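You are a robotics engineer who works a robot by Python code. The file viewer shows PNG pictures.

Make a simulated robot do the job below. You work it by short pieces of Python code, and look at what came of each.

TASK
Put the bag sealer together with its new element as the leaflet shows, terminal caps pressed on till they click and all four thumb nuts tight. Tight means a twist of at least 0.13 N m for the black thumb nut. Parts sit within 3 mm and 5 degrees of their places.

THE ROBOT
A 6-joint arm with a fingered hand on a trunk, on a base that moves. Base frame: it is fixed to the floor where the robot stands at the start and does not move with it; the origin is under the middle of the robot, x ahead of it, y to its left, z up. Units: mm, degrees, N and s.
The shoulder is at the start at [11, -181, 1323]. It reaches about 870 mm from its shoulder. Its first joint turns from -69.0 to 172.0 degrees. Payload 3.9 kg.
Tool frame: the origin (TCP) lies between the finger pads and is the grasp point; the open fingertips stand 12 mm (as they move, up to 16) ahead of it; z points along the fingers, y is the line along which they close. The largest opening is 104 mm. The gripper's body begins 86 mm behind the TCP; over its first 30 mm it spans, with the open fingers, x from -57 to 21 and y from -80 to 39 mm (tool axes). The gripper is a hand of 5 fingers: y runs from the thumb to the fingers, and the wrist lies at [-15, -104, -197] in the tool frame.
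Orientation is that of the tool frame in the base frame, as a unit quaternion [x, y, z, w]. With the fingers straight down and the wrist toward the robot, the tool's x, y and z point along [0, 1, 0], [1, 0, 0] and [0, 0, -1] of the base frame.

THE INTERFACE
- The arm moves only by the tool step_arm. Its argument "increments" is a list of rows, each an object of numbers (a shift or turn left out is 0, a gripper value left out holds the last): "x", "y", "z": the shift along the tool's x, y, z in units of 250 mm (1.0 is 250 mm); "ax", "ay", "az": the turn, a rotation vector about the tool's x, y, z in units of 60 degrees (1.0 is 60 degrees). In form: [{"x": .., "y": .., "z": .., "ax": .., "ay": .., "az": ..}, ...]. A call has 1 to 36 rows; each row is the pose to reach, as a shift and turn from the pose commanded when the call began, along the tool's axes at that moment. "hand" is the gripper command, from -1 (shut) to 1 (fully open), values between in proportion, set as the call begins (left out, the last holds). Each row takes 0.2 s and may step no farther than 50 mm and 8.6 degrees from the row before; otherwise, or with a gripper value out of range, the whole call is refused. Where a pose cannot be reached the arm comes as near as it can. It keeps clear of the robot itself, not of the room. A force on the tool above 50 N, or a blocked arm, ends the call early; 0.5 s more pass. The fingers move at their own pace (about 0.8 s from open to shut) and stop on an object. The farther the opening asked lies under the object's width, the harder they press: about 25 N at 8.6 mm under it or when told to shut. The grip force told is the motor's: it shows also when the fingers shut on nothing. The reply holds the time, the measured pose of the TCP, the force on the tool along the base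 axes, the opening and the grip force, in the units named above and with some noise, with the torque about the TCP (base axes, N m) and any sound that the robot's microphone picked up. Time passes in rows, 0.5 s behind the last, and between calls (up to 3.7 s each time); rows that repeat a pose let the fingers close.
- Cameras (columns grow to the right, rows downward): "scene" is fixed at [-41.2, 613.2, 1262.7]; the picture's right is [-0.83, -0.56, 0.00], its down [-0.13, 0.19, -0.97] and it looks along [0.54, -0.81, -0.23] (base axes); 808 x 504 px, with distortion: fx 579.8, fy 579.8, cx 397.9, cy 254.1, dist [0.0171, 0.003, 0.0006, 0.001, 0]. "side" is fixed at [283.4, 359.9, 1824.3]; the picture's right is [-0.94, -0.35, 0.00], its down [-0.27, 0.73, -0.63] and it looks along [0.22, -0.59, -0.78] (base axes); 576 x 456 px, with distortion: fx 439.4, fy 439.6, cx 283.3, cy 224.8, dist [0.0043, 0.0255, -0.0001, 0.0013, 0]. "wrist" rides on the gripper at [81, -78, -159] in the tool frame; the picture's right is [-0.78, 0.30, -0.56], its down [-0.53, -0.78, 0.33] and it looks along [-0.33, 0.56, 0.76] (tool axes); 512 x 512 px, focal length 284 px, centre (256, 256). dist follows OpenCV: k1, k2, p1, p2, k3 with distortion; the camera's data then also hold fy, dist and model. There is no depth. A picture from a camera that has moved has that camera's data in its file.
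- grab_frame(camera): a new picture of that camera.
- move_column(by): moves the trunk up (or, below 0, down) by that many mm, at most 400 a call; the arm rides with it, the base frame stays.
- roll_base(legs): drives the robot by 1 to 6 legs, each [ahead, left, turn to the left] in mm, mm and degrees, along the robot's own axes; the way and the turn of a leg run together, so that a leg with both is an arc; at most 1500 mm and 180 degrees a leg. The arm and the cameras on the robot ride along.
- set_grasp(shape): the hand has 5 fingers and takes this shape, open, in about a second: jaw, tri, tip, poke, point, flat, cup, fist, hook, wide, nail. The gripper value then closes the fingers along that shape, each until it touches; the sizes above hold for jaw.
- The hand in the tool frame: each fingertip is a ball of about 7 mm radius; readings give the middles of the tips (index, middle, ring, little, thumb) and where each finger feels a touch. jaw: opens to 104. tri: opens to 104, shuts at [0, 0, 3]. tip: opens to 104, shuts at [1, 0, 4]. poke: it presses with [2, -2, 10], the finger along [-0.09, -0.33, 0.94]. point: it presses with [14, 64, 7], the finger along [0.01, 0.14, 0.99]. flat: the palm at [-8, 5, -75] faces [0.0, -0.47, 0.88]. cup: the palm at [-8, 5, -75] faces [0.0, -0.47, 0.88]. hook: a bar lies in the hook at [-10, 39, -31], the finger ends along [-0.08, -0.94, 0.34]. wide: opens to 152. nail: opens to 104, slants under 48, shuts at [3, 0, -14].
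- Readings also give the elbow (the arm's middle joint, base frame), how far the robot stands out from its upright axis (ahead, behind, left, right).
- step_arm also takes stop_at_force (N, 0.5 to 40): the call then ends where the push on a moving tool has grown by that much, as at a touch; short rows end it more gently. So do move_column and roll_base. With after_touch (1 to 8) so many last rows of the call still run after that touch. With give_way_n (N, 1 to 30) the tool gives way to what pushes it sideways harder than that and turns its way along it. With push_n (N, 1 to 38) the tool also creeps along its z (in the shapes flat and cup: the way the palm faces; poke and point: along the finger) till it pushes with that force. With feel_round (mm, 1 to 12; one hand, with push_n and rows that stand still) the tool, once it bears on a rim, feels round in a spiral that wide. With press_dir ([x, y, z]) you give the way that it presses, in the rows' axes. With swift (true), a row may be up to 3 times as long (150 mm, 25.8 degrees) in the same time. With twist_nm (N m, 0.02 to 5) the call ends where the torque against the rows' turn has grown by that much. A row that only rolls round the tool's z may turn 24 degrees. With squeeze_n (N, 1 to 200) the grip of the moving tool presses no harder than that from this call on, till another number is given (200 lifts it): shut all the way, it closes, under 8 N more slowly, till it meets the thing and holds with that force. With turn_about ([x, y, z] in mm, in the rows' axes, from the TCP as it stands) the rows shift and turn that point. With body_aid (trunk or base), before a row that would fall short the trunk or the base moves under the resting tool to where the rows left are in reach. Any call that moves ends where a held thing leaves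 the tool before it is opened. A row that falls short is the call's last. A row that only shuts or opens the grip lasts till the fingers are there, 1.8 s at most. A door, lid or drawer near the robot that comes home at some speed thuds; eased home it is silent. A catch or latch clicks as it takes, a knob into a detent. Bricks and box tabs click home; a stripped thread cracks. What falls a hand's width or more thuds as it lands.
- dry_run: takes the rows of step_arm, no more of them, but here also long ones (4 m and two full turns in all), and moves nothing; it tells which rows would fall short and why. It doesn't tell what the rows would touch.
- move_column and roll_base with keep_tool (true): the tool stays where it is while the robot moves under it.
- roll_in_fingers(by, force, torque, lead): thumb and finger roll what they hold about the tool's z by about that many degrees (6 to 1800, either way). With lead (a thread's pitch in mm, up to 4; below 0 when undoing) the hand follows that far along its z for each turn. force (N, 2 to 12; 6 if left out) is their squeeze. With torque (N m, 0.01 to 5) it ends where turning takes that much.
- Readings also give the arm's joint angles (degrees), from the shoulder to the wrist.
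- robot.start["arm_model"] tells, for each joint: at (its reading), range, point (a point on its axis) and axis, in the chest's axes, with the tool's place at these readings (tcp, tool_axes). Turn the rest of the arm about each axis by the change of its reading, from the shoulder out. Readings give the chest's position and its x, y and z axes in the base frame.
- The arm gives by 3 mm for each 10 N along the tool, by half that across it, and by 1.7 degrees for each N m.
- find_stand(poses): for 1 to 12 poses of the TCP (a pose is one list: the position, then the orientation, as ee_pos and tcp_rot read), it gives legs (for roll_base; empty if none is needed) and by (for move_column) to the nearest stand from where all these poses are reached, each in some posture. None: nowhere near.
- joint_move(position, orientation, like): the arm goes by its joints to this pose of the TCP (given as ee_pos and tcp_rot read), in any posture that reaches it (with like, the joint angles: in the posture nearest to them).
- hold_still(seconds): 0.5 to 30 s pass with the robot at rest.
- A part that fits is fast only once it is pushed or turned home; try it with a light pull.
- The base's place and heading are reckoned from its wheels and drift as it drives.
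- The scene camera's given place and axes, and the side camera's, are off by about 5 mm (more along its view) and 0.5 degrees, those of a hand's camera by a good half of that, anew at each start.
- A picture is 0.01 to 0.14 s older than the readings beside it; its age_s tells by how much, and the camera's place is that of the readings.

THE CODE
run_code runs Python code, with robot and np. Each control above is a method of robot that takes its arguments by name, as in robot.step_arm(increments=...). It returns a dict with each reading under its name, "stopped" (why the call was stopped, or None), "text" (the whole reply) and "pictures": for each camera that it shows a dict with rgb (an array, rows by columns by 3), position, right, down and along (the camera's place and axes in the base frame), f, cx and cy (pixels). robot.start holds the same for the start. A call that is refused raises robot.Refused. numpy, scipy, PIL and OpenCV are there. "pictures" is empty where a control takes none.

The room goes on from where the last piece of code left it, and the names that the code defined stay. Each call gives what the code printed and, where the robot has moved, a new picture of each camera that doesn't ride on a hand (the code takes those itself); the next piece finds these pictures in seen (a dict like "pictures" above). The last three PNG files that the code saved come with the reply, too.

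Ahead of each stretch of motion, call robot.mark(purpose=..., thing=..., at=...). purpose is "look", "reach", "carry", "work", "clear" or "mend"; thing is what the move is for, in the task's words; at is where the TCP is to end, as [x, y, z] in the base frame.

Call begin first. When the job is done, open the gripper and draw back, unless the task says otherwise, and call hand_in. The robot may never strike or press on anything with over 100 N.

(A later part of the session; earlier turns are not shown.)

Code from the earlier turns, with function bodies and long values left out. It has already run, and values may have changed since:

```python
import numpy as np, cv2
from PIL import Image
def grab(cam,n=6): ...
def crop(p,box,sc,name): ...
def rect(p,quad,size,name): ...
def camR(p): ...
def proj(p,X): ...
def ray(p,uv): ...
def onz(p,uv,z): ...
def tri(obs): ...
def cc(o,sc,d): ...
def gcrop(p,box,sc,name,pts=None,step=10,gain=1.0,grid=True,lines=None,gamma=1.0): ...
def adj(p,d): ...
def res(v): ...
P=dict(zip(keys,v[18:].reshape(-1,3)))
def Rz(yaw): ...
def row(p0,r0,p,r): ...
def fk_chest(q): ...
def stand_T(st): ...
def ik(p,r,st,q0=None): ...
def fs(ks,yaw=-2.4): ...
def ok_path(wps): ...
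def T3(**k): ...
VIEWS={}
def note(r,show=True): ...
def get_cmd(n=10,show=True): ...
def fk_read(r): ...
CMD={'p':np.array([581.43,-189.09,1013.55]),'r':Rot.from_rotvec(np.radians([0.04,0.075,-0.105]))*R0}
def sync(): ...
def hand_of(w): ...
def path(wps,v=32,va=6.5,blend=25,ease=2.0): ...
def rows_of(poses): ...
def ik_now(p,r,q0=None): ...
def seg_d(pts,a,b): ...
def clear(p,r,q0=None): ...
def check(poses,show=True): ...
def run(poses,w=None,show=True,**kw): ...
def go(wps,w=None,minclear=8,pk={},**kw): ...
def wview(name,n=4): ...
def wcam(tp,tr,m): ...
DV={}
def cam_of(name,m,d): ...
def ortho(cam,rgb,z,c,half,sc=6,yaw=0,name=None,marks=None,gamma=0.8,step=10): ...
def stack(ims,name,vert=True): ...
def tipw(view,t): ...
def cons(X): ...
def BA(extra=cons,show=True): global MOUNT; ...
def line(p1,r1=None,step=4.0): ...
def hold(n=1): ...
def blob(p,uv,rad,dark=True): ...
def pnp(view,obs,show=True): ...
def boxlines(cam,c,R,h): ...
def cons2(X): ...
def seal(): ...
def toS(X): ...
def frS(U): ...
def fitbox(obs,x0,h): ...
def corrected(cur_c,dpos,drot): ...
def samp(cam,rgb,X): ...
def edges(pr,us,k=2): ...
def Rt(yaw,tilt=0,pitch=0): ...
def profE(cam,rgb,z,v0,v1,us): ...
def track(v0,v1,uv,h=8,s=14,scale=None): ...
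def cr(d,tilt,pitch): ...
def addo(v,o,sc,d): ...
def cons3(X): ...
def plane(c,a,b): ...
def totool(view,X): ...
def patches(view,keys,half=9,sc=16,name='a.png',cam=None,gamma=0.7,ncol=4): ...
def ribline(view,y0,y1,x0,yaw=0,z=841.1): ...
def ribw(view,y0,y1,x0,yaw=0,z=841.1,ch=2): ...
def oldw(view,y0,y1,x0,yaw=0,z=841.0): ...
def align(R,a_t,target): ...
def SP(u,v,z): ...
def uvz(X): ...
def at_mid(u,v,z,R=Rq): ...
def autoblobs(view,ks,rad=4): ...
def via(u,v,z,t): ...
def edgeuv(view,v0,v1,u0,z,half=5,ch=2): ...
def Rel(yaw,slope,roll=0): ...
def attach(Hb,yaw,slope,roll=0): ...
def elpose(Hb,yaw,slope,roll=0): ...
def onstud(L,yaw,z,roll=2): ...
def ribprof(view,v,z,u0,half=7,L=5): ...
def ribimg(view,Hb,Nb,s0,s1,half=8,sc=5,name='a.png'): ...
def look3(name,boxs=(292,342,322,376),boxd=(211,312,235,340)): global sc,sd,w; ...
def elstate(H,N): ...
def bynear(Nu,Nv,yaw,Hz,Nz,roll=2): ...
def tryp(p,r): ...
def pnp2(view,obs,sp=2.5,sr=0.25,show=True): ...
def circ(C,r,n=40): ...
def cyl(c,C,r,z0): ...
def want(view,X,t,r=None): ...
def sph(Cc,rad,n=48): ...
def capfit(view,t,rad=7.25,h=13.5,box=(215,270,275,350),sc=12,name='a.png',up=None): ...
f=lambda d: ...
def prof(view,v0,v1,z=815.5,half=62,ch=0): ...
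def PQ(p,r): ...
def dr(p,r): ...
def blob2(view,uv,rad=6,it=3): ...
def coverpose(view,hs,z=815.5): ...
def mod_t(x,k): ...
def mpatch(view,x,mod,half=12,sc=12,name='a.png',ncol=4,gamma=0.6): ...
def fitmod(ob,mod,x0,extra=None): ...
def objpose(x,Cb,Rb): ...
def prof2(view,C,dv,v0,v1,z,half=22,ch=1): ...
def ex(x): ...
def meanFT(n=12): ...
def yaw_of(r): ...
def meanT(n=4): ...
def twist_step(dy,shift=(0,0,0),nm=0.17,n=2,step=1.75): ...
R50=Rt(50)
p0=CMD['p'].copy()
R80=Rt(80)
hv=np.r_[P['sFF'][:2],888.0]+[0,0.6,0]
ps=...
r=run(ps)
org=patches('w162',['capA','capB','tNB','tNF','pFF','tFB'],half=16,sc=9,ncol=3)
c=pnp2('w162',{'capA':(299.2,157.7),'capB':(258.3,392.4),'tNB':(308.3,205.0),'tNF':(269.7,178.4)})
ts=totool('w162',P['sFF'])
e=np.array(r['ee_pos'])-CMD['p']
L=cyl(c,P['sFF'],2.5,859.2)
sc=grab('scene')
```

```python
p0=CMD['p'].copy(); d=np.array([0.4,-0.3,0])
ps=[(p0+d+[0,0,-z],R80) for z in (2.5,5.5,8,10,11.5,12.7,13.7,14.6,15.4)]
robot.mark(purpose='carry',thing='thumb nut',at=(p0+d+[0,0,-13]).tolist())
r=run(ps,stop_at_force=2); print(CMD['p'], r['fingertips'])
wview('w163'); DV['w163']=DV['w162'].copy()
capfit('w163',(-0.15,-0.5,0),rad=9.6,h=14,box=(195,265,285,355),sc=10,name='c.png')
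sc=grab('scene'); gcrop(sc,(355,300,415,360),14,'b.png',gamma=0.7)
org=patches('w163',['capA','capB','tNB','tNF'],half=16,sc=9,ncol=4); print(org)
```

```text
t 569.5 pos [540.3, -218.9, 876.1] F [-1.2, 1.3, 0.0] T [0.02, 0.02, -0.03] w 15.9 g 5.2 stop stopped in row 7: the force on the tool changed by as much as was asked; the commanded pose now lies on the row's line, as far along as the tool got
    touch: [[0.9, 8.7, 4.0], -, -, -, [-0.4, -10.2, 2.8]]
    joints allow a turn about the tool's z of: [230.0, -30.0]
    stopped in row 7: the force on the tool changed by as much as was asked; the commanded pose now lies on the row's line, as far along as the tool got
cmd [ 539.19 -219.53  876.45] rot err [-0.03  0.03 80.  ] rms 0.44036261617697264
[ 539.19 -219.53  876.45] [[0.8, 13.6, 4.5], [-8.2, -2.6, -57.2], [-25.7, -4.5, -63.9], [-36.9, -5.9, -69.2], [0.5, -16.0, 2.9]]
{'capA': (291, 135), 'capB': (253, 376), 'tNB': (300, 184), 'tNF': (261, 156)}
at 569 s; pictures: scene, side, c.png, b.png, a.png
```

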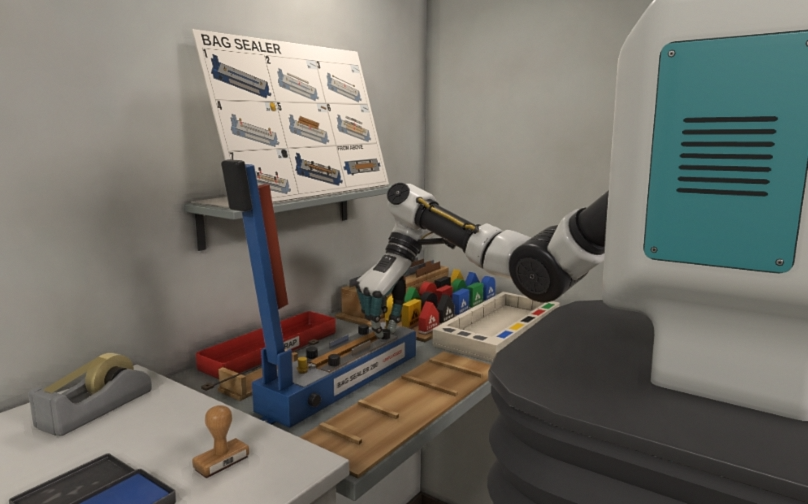

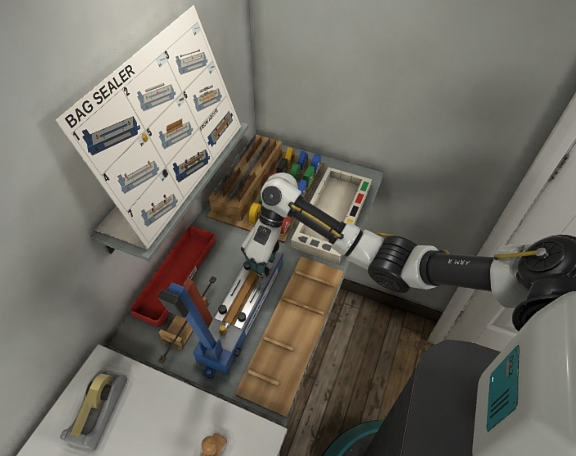

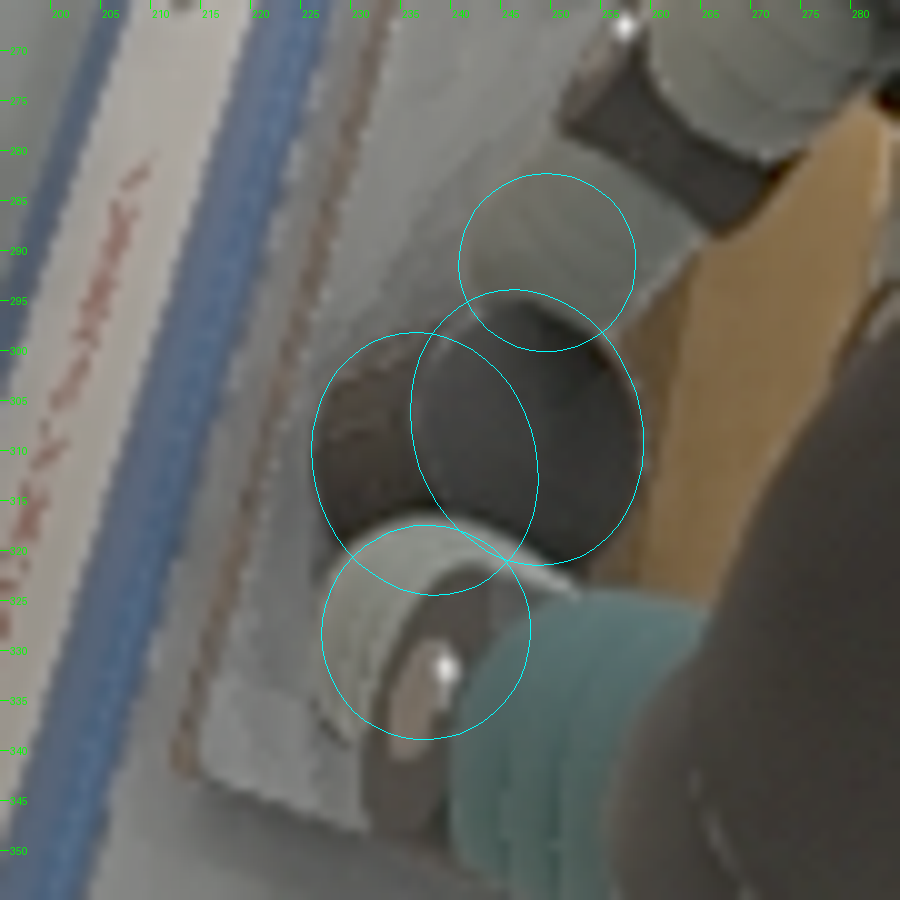

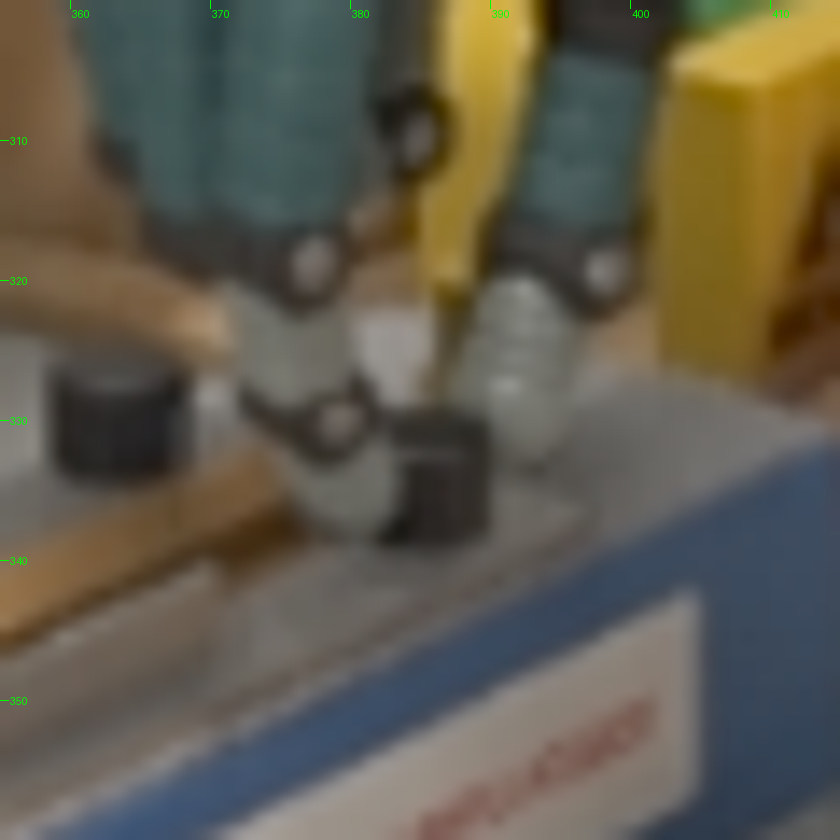

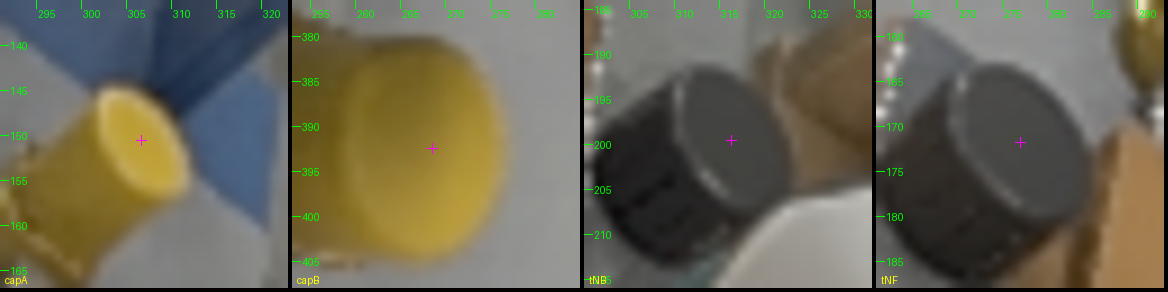

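```python
c=pnp2('w163',{'capA':(306.8,150.8),'capB':(267.9,392.7),'tNB':(316.3,199.2),'tNF':(277.0,171.4)})
tn=totool('w163',np.r_[P['sFF'][:2],876.4]); print(tn)
assert np.linalg.norm(tn)<2
robot.mark(purpose='work',thing='thumb nut',at=(CMD['p']+[0,0,-3.3]).tolist())
r=robot.roll_in_fingers(by=1160,force=7,lead=1.05); note(r); print(r['fingertips']); sync()
wview('w164'); DV['w164']=DV['w163'].copy()
capfit('w164',(0.3,0,-0.3),rad=9.6,h=14,box=(195,265,285,355),sc=10,name='c.png')
sc=grab('scene'); gcrop(sc,(355,300,415,360),14,'b.png',gamma=0.7)
org=patches('w164',['capA','capB','tNB','tNF'],half=16,sc=9,ncol=4); print(org)
```

```text
w163 [ 0.34  1.1  -0.37  0.07 -0.04  0.  ] {'capA': [-0.0, -0.5], 'capB': [-0.0, -0.1], 'tNB': [0.1, 0.2], 'tNF': [-0.0, 0.2]}
[ 0.03 -1.43 -0.32]
t 617.1 pos [539.4, -218.9, 873.4] F [-0.5, -0.2, 0.5] T [0.02, 0.01, -0.02] w 25.5 g 0.2 stop it turns too hard, or the strokes slip, at about 0.09 N m
    fingers rolled: 1056.0
    strokes: 24
    stopped: it turns too hard, or the strokes slip, at about 0.09 N m
[[-0.7, 18.6, 3.6], [-8.1, -3.2, -48.7], [-25.0, -5.5, -56.3], [-36.3, -6.8, -62.7], [0.8, -21.6, 2.5]]
cmd [ 538.93 -219.54  873.55] rot err [-0.02  0.   80.01] rms 0.47602955257147794
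{'capA': (293, 133), 'capB': (255, 377), 'tNB': (303, 182), 'tNF': (263, 154)}
at 617 s; pictures: scene, side, c.png, b.png, a.png
```

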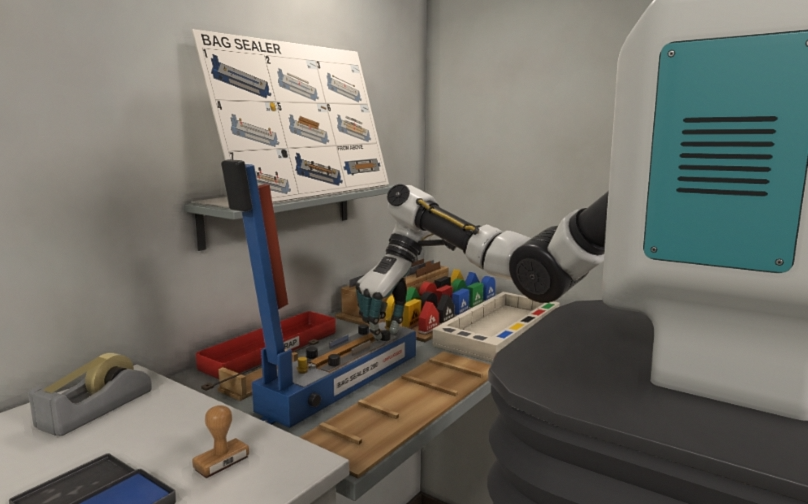

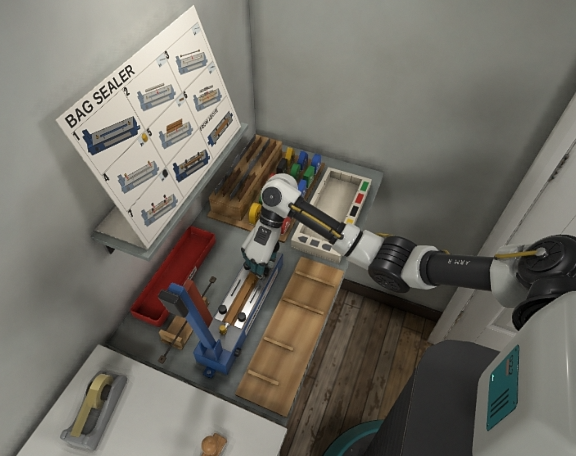

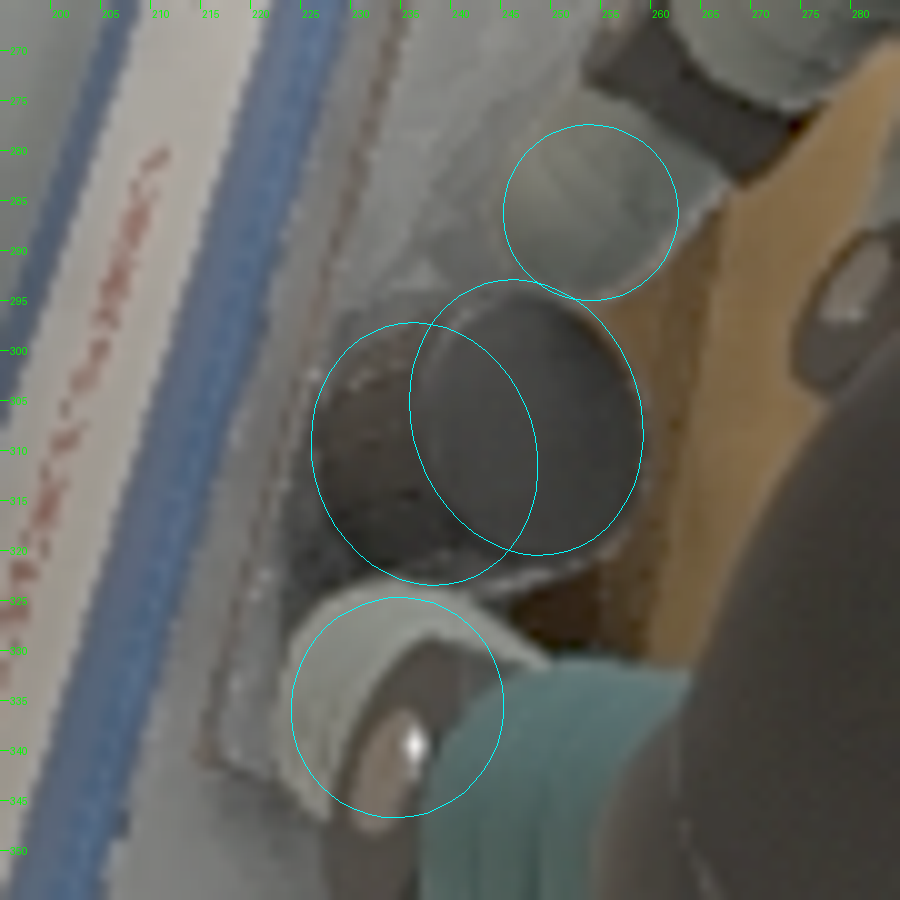

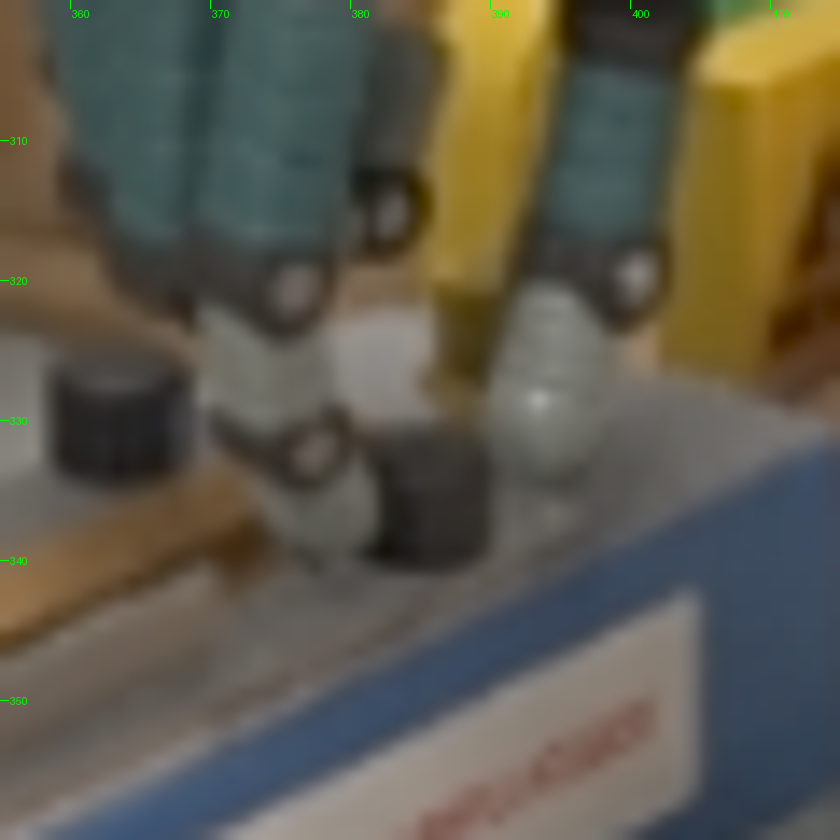

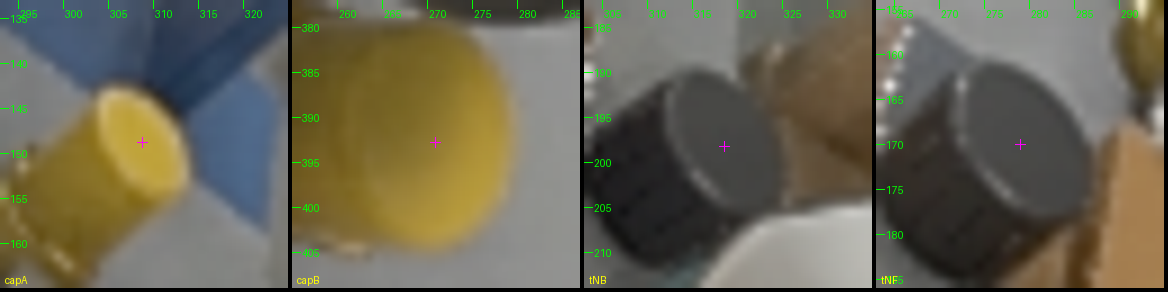

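```python
c=pnp2('w164',{'capA':(308.9,148.9),'capB':(270.4,392.5),'tNB':(318.6,197.5),'tNF':(279.2,169.4)})
tn=totool('w164',P['tFF']); print(tn, proj(c,P['tFF']))
tg=CMD['p']+R80.apply([-0.7,-0.6,0])
robot.mark(purpose='work',thing='thumb nut',at=tg.tolist())
r=run([(tg,R80)]*5,hand=-1,squeeze_n=7); print(r['fingertips'], R80.inv().apply(r['mean force']))
wview('w165')
capfit('w165',(0.3,0,-0.3),rad=9.6,h=14,box=(195,265,285,355),sc=10,name='a.png')
```

```text
w164 [ 0.8   0.89 -0.55  0.01 -0.03  0.07] {'capA': [0.0, -0.5], 'capB': [0.0, -0.1], 'tNB': [0.1, 0.3], 'tNF': [-0.2, 0.1]}
[ 0.27 -1.26 -0.3 ] [[247.39 308.13]]
t 618.7 pos [541.1, -218.4, 871.9] F [-1.4, 1.9, -0.2] T [0.01, -0.01, 0.0] w 14.5 g 7.7 stop None
    mean force: [-0.9, 0.99, 0.47]
    touch: [[-1.0, 9.3, 4.1], -, -, -, [-0.3, -10.2, 3.1]]
    joints allow a turn about the tool's z of: [220.0, -30.0]
[[1.3, 13.1, 4.0], [-9.2, -3.1, -55.0], [-24.4, -6.9, -62.7], [-35.4, -7.7, -67.7], [-0.4, -16.1, 2.7]] [ 1.06  0.82 -0.47]
at 619 s; pictures: scene, side, a.png
```

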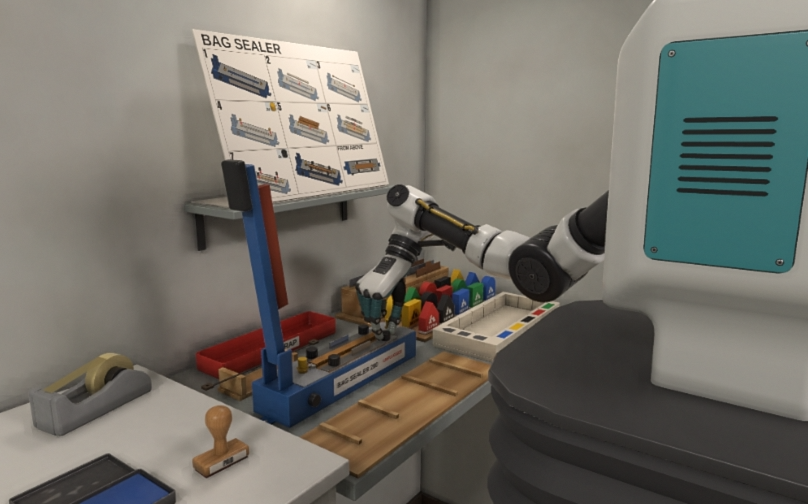

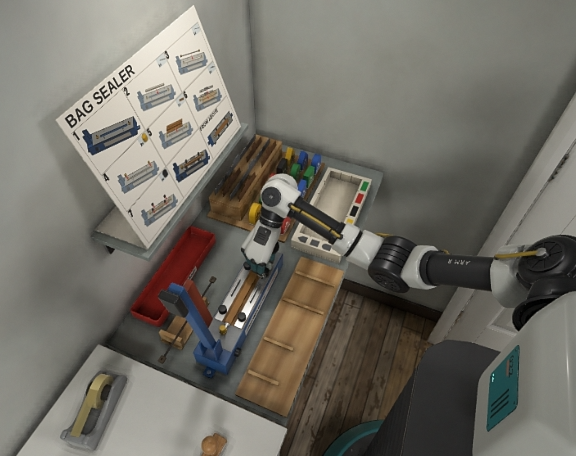

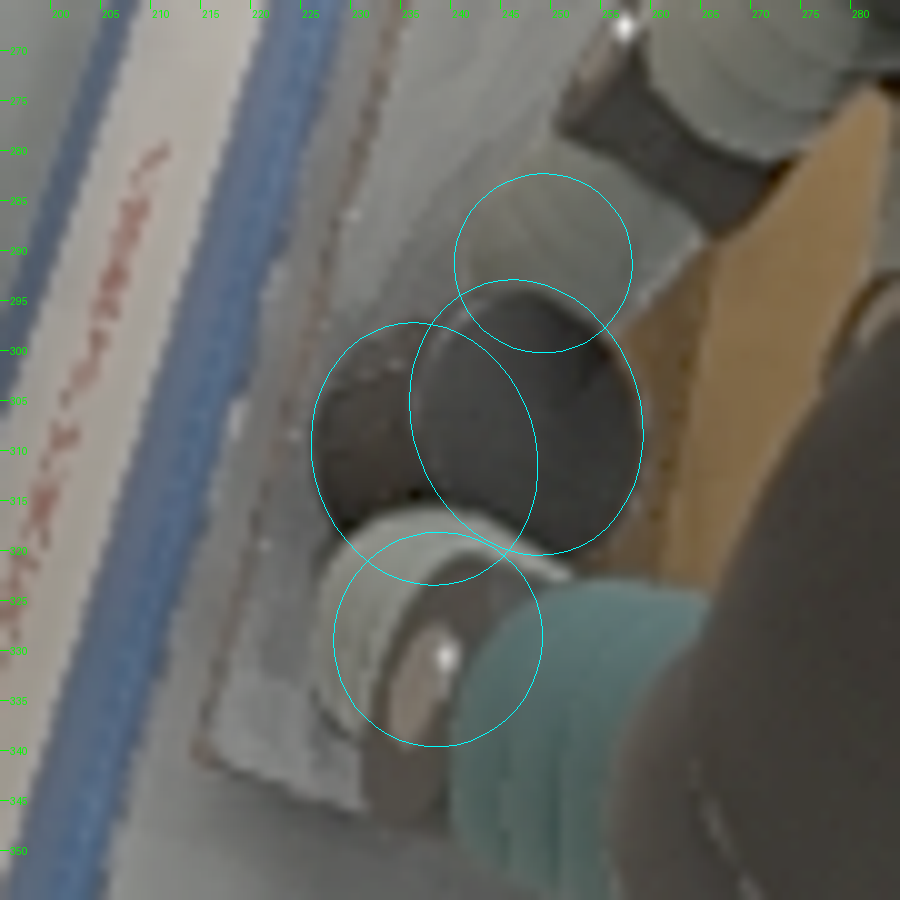

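```python
p0=CMD['p'].copy()
r=run([(p0,R80)]*2+[(p0,Rt(y)) for y in np.arange(78,65,-2.0)],hand=-1,squeeze_n=25,twist_nm=0.18)
q=robot.hold_still(seconds=0.5); print(yaw_of(q),q['touch'],q['torque'],CMD['r'].inv().apply(q['mean force']).round(1),q['fingertips'])
wview('w166')
capfit('w166',(0.3,0,-0.8),rad=9.6,h=14,box=(195,265,285,355),sc=10,name='a.png')
```

```text
t 622.0 pos [538.4, -218.4, 870.8] F [-3.6, 3.9, -0.5] T [0.1, 0.01, 0.15] w 10.8 g 24.8 stop None
    touch: [[0.6, 9.7, 4.5], -, -, -, [0.6, -9.6, 2.2]]
    joints allow a turn about the tool's z of: [210.0, -40.0]
cmd [ 539.91 -220.44  873.52] rot err [ 0.06  0.04 66.  ] rms 0.45508928439292345
66.6826992441773 [[-0.3, 9.7, 3.9], None, None, None, [0.4, -9.5, 1.1]] [0.1, -0.01, 0.16] [5.8 2.  0.3] [[1.2, 12.1, 4.7], [-8.4, -2.0, -59.4], [-25.0, -3.3, -64.5], [-36.9, -4.8, -70.1], [-0.3, -14.2, 1.6]]
at 622 s; pictures: scene, side, a.png
```

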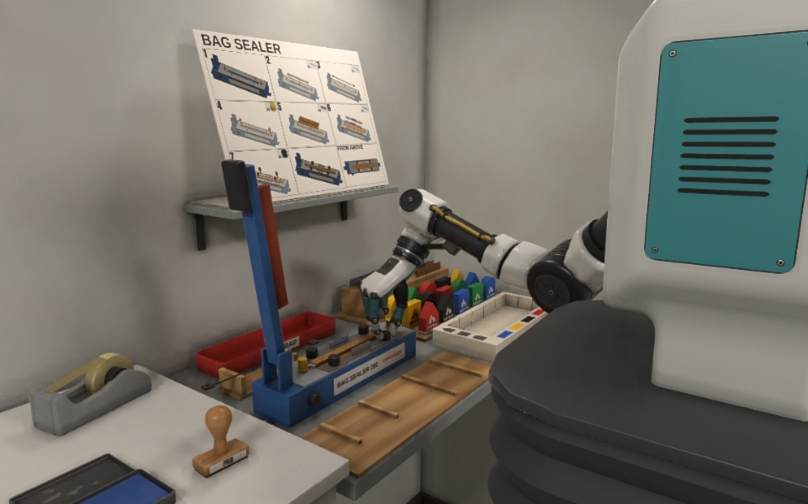

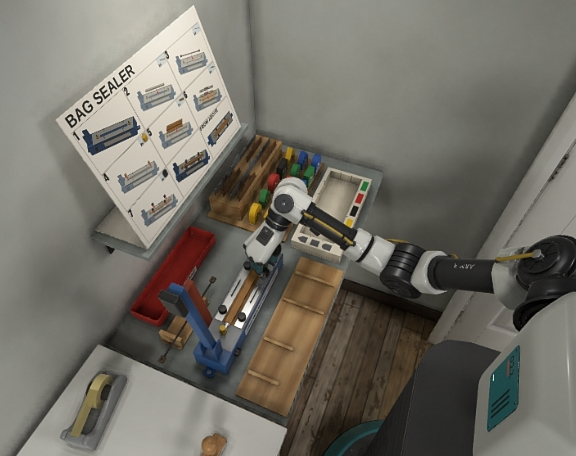

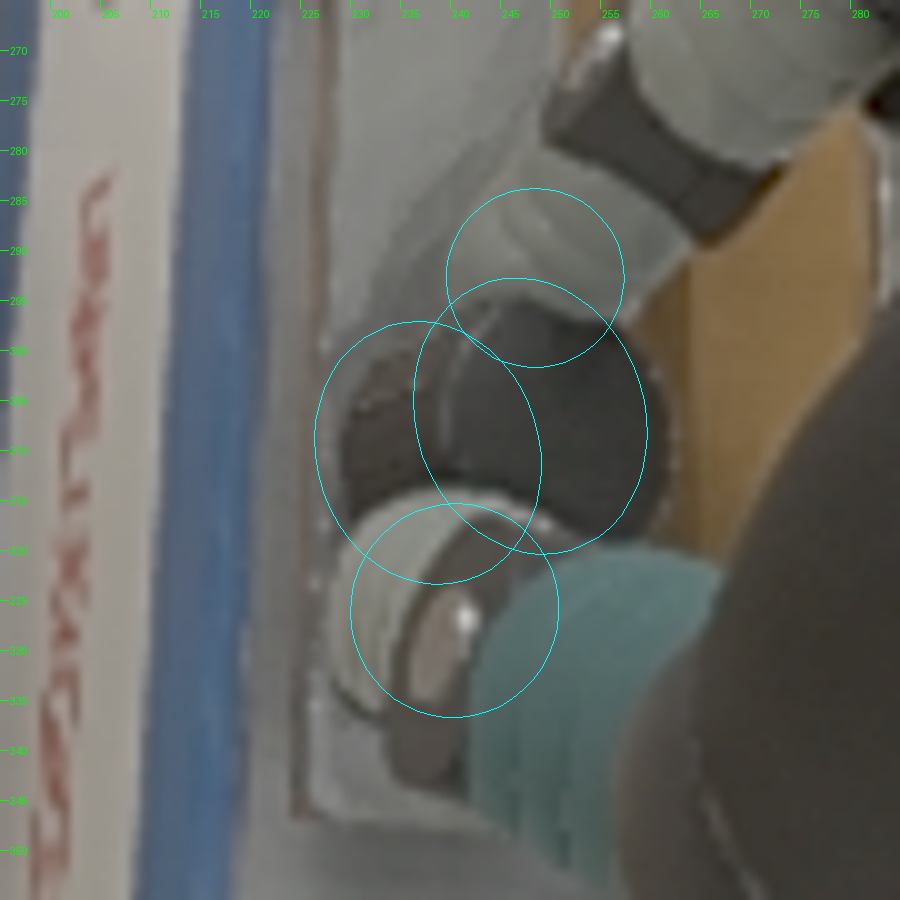

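```python
twist_step(7,shift=(-0.7,0,-0.3),nm=0.05,n=3)
wview('w167')
capfit('w167',(0.3,0,-0.8),rad=9.6,h=14,box=(195,265,285,355),sc=10,name='a.png')
```

```text
t 623.5 pos [538.6, -218.5, 871.3] F [-6.3, 4.9, 0.1] T [0.03, 0.06, 0.17] w 10.7 g 25.1 stop None
    touch: [[0.1, 10.7, 4.1], -, -, -, [0.0, -9.1, 1.5]]
    joints allow a turn about the tool's z of: [200.0, -50.0]
cmd [ 540.48 -220.61  873.56] rot err [-0.02  0.   59.  ] rms 0.44638958078762947
touch [ 0.2 10.2  4.2] [ 0.8 -9.4  1.8]
yaw 59.7 Tz [0.17 0.21 0.22 0.22] [0.05 0.03 0.2 ] Ftool [7.5 2.6 0.3] [1.9, 13.0, 3.4] [-0.3, -14.2, 1.6]
at 625 s; pictures: scene, side, a.png
```

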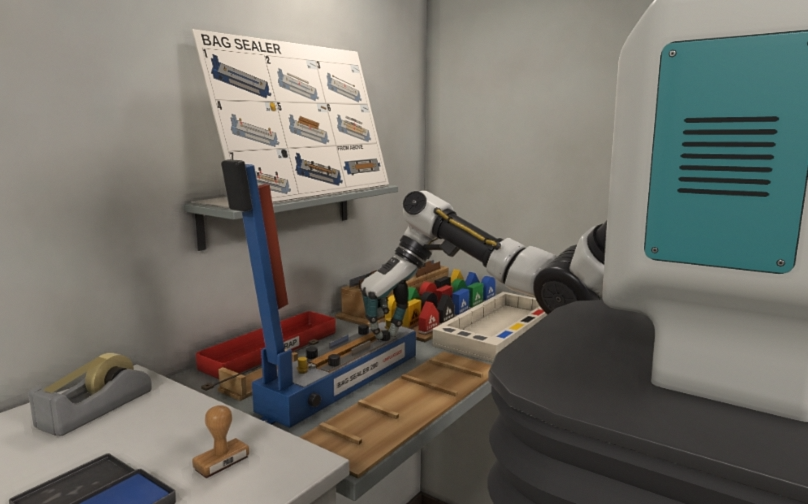

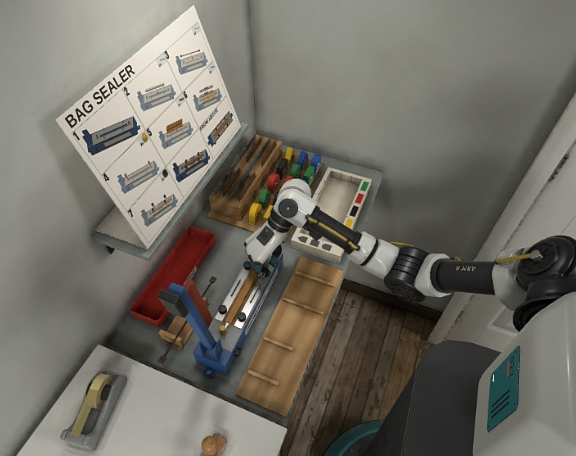

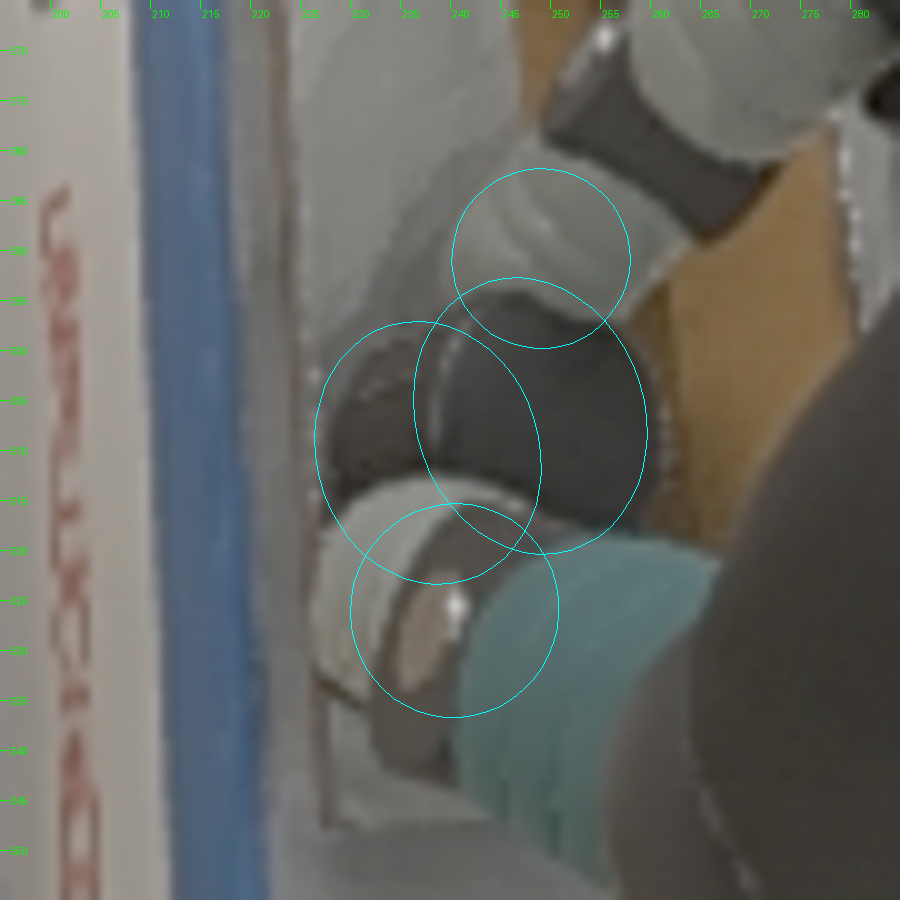

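```python
p0=CMD['p'].copy(); Rc=CMD['r']; R78=Rt(78); hv=np.r_[P['sNB'][:2],889.0]
for y in (78,50): print(clear(hv-[0,0,16],Rt(y))[::2],dr(hv-[0,0,16],Rt(y)))
pp=path([(p0+[-1,1,30],Rc),(hv+[-5,-14,12],R78),(hv,R78)],v=30,blend=16)
ps=[(p0+[-1,1,0],Rc),(p0+[-1,1,7],Rc),(p0+[-1,1,18],Rc)]+pp[1:]; w,tx=check(ps); print(np.array([p for p,r in ps]).round(0))
assert 'every row' in tx and min(v[1] for v in w.values())>15
robot.mark(purpose='reach',thing='thumb nut',at=hv.tolist())
r=run(ps,w=26)
wview('w168'); DV['w168']=np.r_[np.array(r['ee_pos'])-CMD['p']+[-0.4,0,0.5],0,0,0.1]
Image.fromarray(VIEWS['w168']['rgb']).resize((1024,1024),Image.BICUBIC).save('b.png')
org=patches('w168',['capA','tNF','tNB','oFh','tFF','tFB'],half=18,sc=8,ncol=3); print(org)
```

```text
(array([ 49.66,   1.62,   0.  ,  52.7 ,  37.38, -92.77, -74.76]), {'lever': ('kn', 39), 'shelf': ('hous', 68)}) every row is in reach
(array([ 38.02,  -0.62,   0.  ,  72.25,  27.13, -84.23, -46.79]), {'lever': ('kn', 48), 'shelf': ('hand', 108)}) every row is in reach
11 rows {'lever': ('kn', 32), 'shelf': ('hous', 65)} q [ 50.   2.   0.  56.  38. -95. -73.] elbow [ 282. -130. 1076.] every row is in reach
[[ 539. -220.  874.]
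 [ 539. -220.  881.]
 [ 539. -220.  892.]
 [ 541. -216.  899.]
 [ 550. -195.  903.]
 [ 560. -171.  903.]
 [ 571. -147.  902.]
 [ 581. -123.  902.]
 [ 591. -100.  899.]
 [ 596.  -87.  893.]
 [ 597.  -82.  889.]]
t 628.3 pos [597.9, -81.1, 890.0] F [0.4, 0.6, 0.8] T [0.05, 0.02, -0.03] w 27.1 g 0.2 stop None
    joints allow a turn about the tool's z of: [80.0, -20.0]
{'capA': (205, 223), 'tNF': (151, 270), 'tNB': (217, 295), 'oFh': (257, 427), 'tFF': (45, 572), 'tFB': (160, 562)}
at 628 s; pictures: scene, side, b.png, a.png
```

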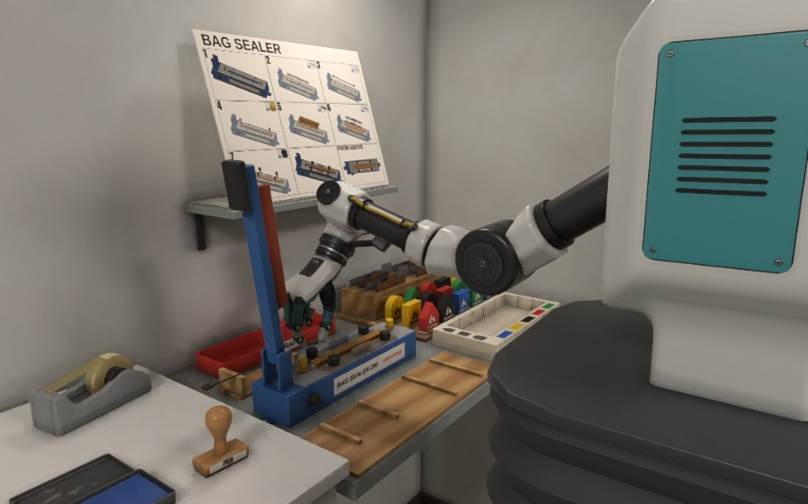

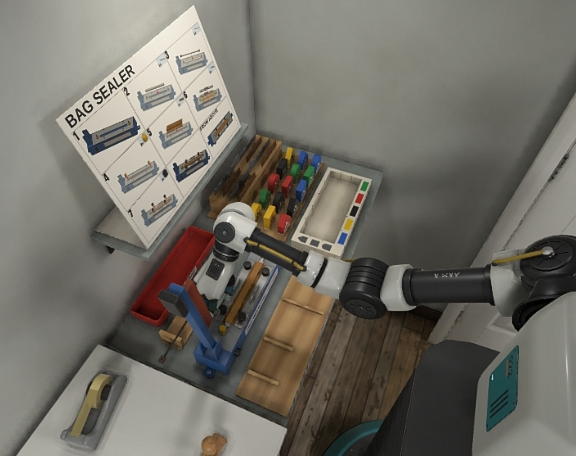

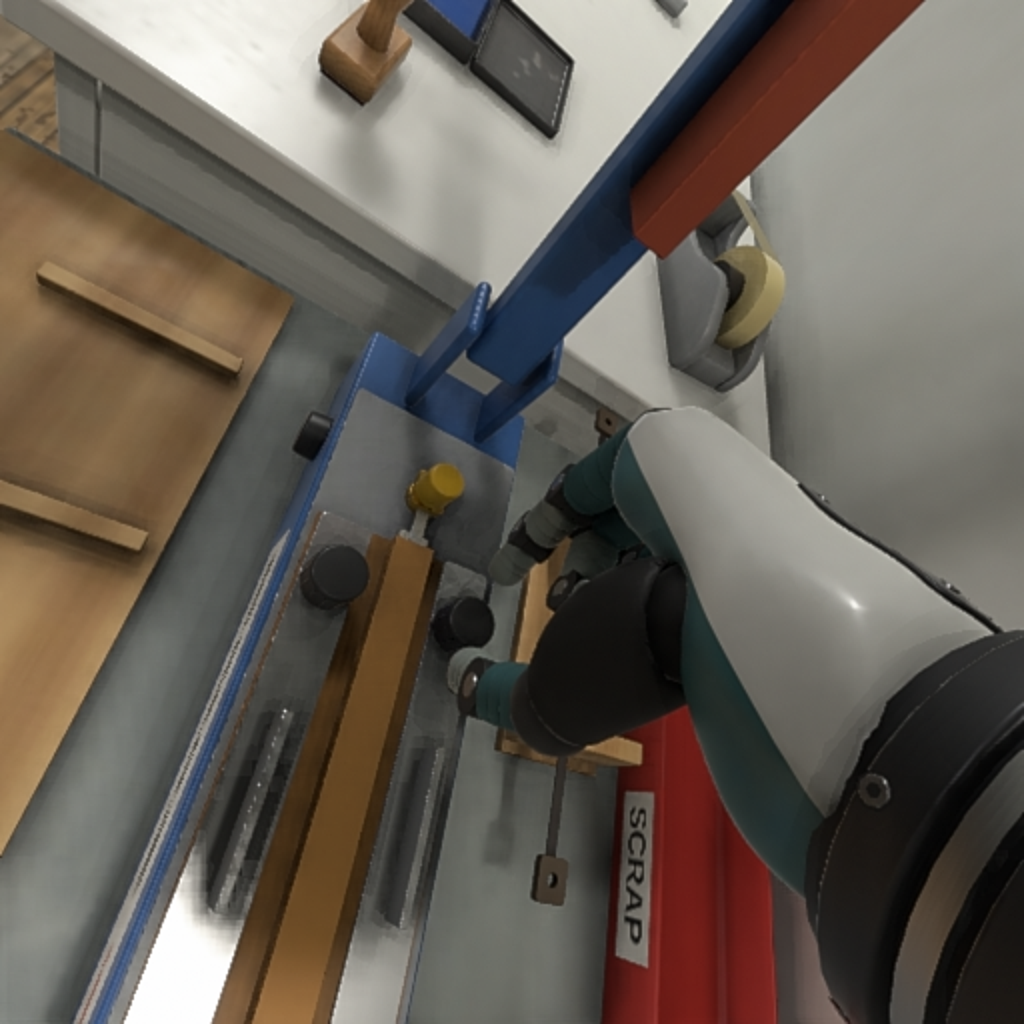

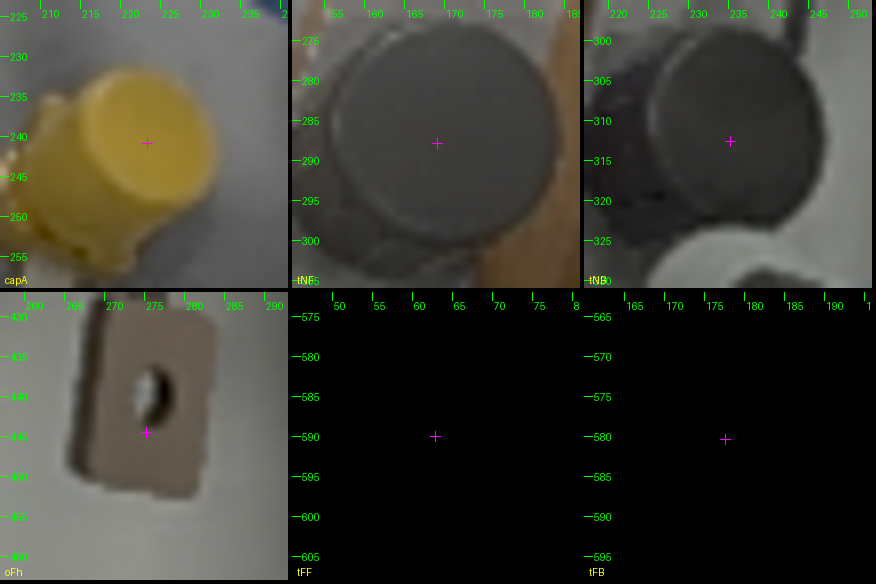

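```python
c=pnp2('w168',{'capA':(223.6,240.2),'tNF':(169.9,286.6),'tNB':(235.9,311.3)})
e=np.array(r['ee_pos'])-CMD['p']; tg=want('w168',P['tNB'],(0.7,-0.5,0.2))+0.5*e
print(totool('w168',P['tNB']),tg,e)
assert np.linalg.norm(tg-P['tNB'])<3
robot.mark(purpose='reach',thing='thumb nut',at=tg.tolist())
r=run(path([(tg,R78)],v=7,ease=1),stop_at_force=6)
wview('w169'); DV['w169']=DV['w168'].copy()
capfit('w169',(0.5,-0.5,0),rad=9.6,h=14,box=(195,265,285,355),sc=10,name='c.png')
org=patches('w169',['capA','tNF','tNB'],half=18,sc=8,ncol=3); print(org)
```

```text
w168 [-0.24 -0.08  1.81  0.06  0.03 -0.02] {'capA': [0.1, -0.2], 'tNF': [0.0, 0.1], 'tNB': [-0.2, 0.1]}
[-0.23  0.11 17.51] [598.7  -81.25 872.19] [0.46 1.14 1.  ]
t 629.6 pos [597.9, -81.4, 871.8] F [-0.2, -0.3, -0.1] T [0.02, -0.03, 0.01] w 27.1 g 0.0 stop None
    joints allow a turn about the tool's z of: [80.0, -10.0]
cmd [598.7  -81.48 872.14] rot err [-0.04  0.01 78.  ] rms 0.4276803767245495
{'capA': (215, 213), 'tNF': (159, 262), 'tNB': (228, 290)}
at 630 s; pictures: scene, side, c.png, a.png
```

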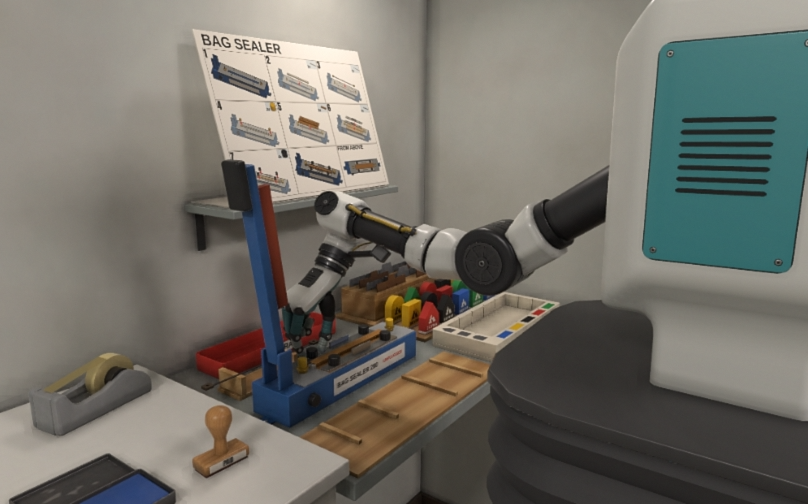

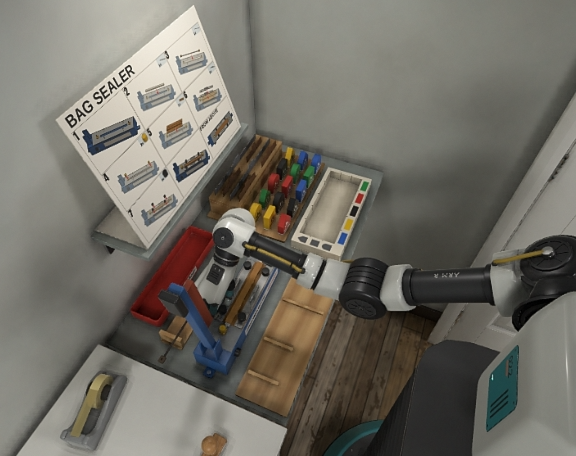

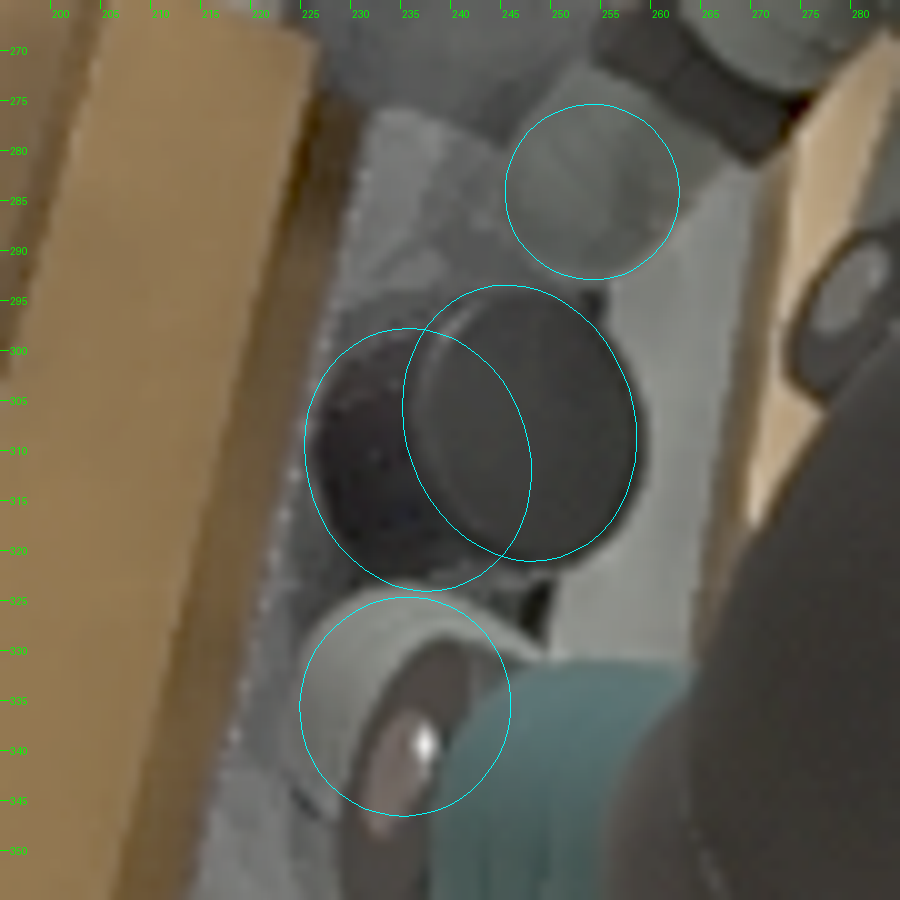

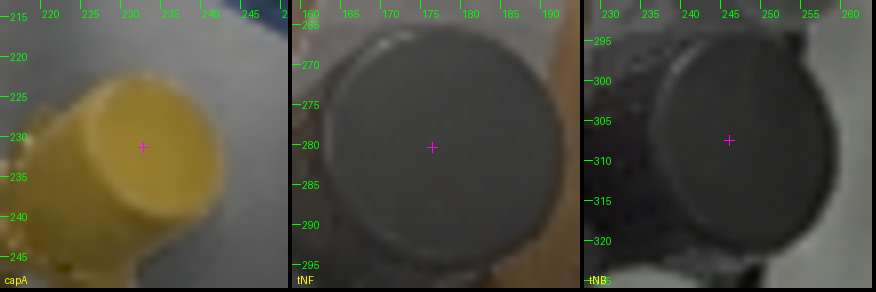

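```python
tg=CMD['p']+R78.apply([-0.5,-0.3,-0.2])
robot.mark(purpose='work',thing='thumb nut',at=tg.tolist())
r=run([(tg,R78)]*5,hand=-1,squeeze_n=7); F=R78.inv().apply(r['mean force']); print(F)
assert abs(F[0])<2.5
r=run([(tg,R78)]*2+[(tg,Rt(y)) for y in np.arange(76,67,-2.0)],hand=-1,squeeze_n=25,twist_nm=0.18)
for i in range(2):
    q=robot.hold_still(seconds=0.5); print(yaw_of(q),q['touch'],q['torque'],CMD['r'].inv().apply(q['mean force']).round(1))
wview('w170')
capfit('w170',(0.3,0,-0.8),rad=9.6,h=14,box=(195,265,285,355),sc=10,name='a.png')
```

```text
t 632.0 pos [598.7, -82.2, 871.5] F [1.0, 0.7, 0.6] T [-0.03, -0.02, 0.01] w 14.5 g 6.8 stop None
    mean force: [0.98, 0.02, -0.17]
    touch: [[0.7, 9.4, 3.0], -, -, -, [-0.1, -10.5, 2.4]]
    joints allow a turn about the tool's z of: [80.0, -10.0]
[-0.95  0.22  0.17]
t 633.8 pos [597.6, -81.3, 870.4] F [0.2, 2.4, -0.4] T [0.09, 0.03, 0.05] w 12.5 g 25.1 stop None
    touch: [[-0.2, 9.7, 2.6], -, -, -, [-1.8, -9.7, 1.5]]
    joints allow a turn about the tool's z of: [70.0, -20.0]
cmd [599.35 -81.83 872.65] rot err [-0.02  0.02 67.99] rms 0.5110375529992986
68.21152762591387 [[-0.1, 8.8, 2.2], None, None, None, [-1.3, -9.7, 1.1]] [0.03, 0.02, 0.06] [1.4 2.3 1. ]
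68.21152762591387 [[-0.6, 8.7, 2.9], None, None, None, [-0.5, -10.1, 2.2]] [0.0, -0.01, 0.05] [1.2 2.5 1. ]
at 635 s; pictures: scene, side, a.png
```

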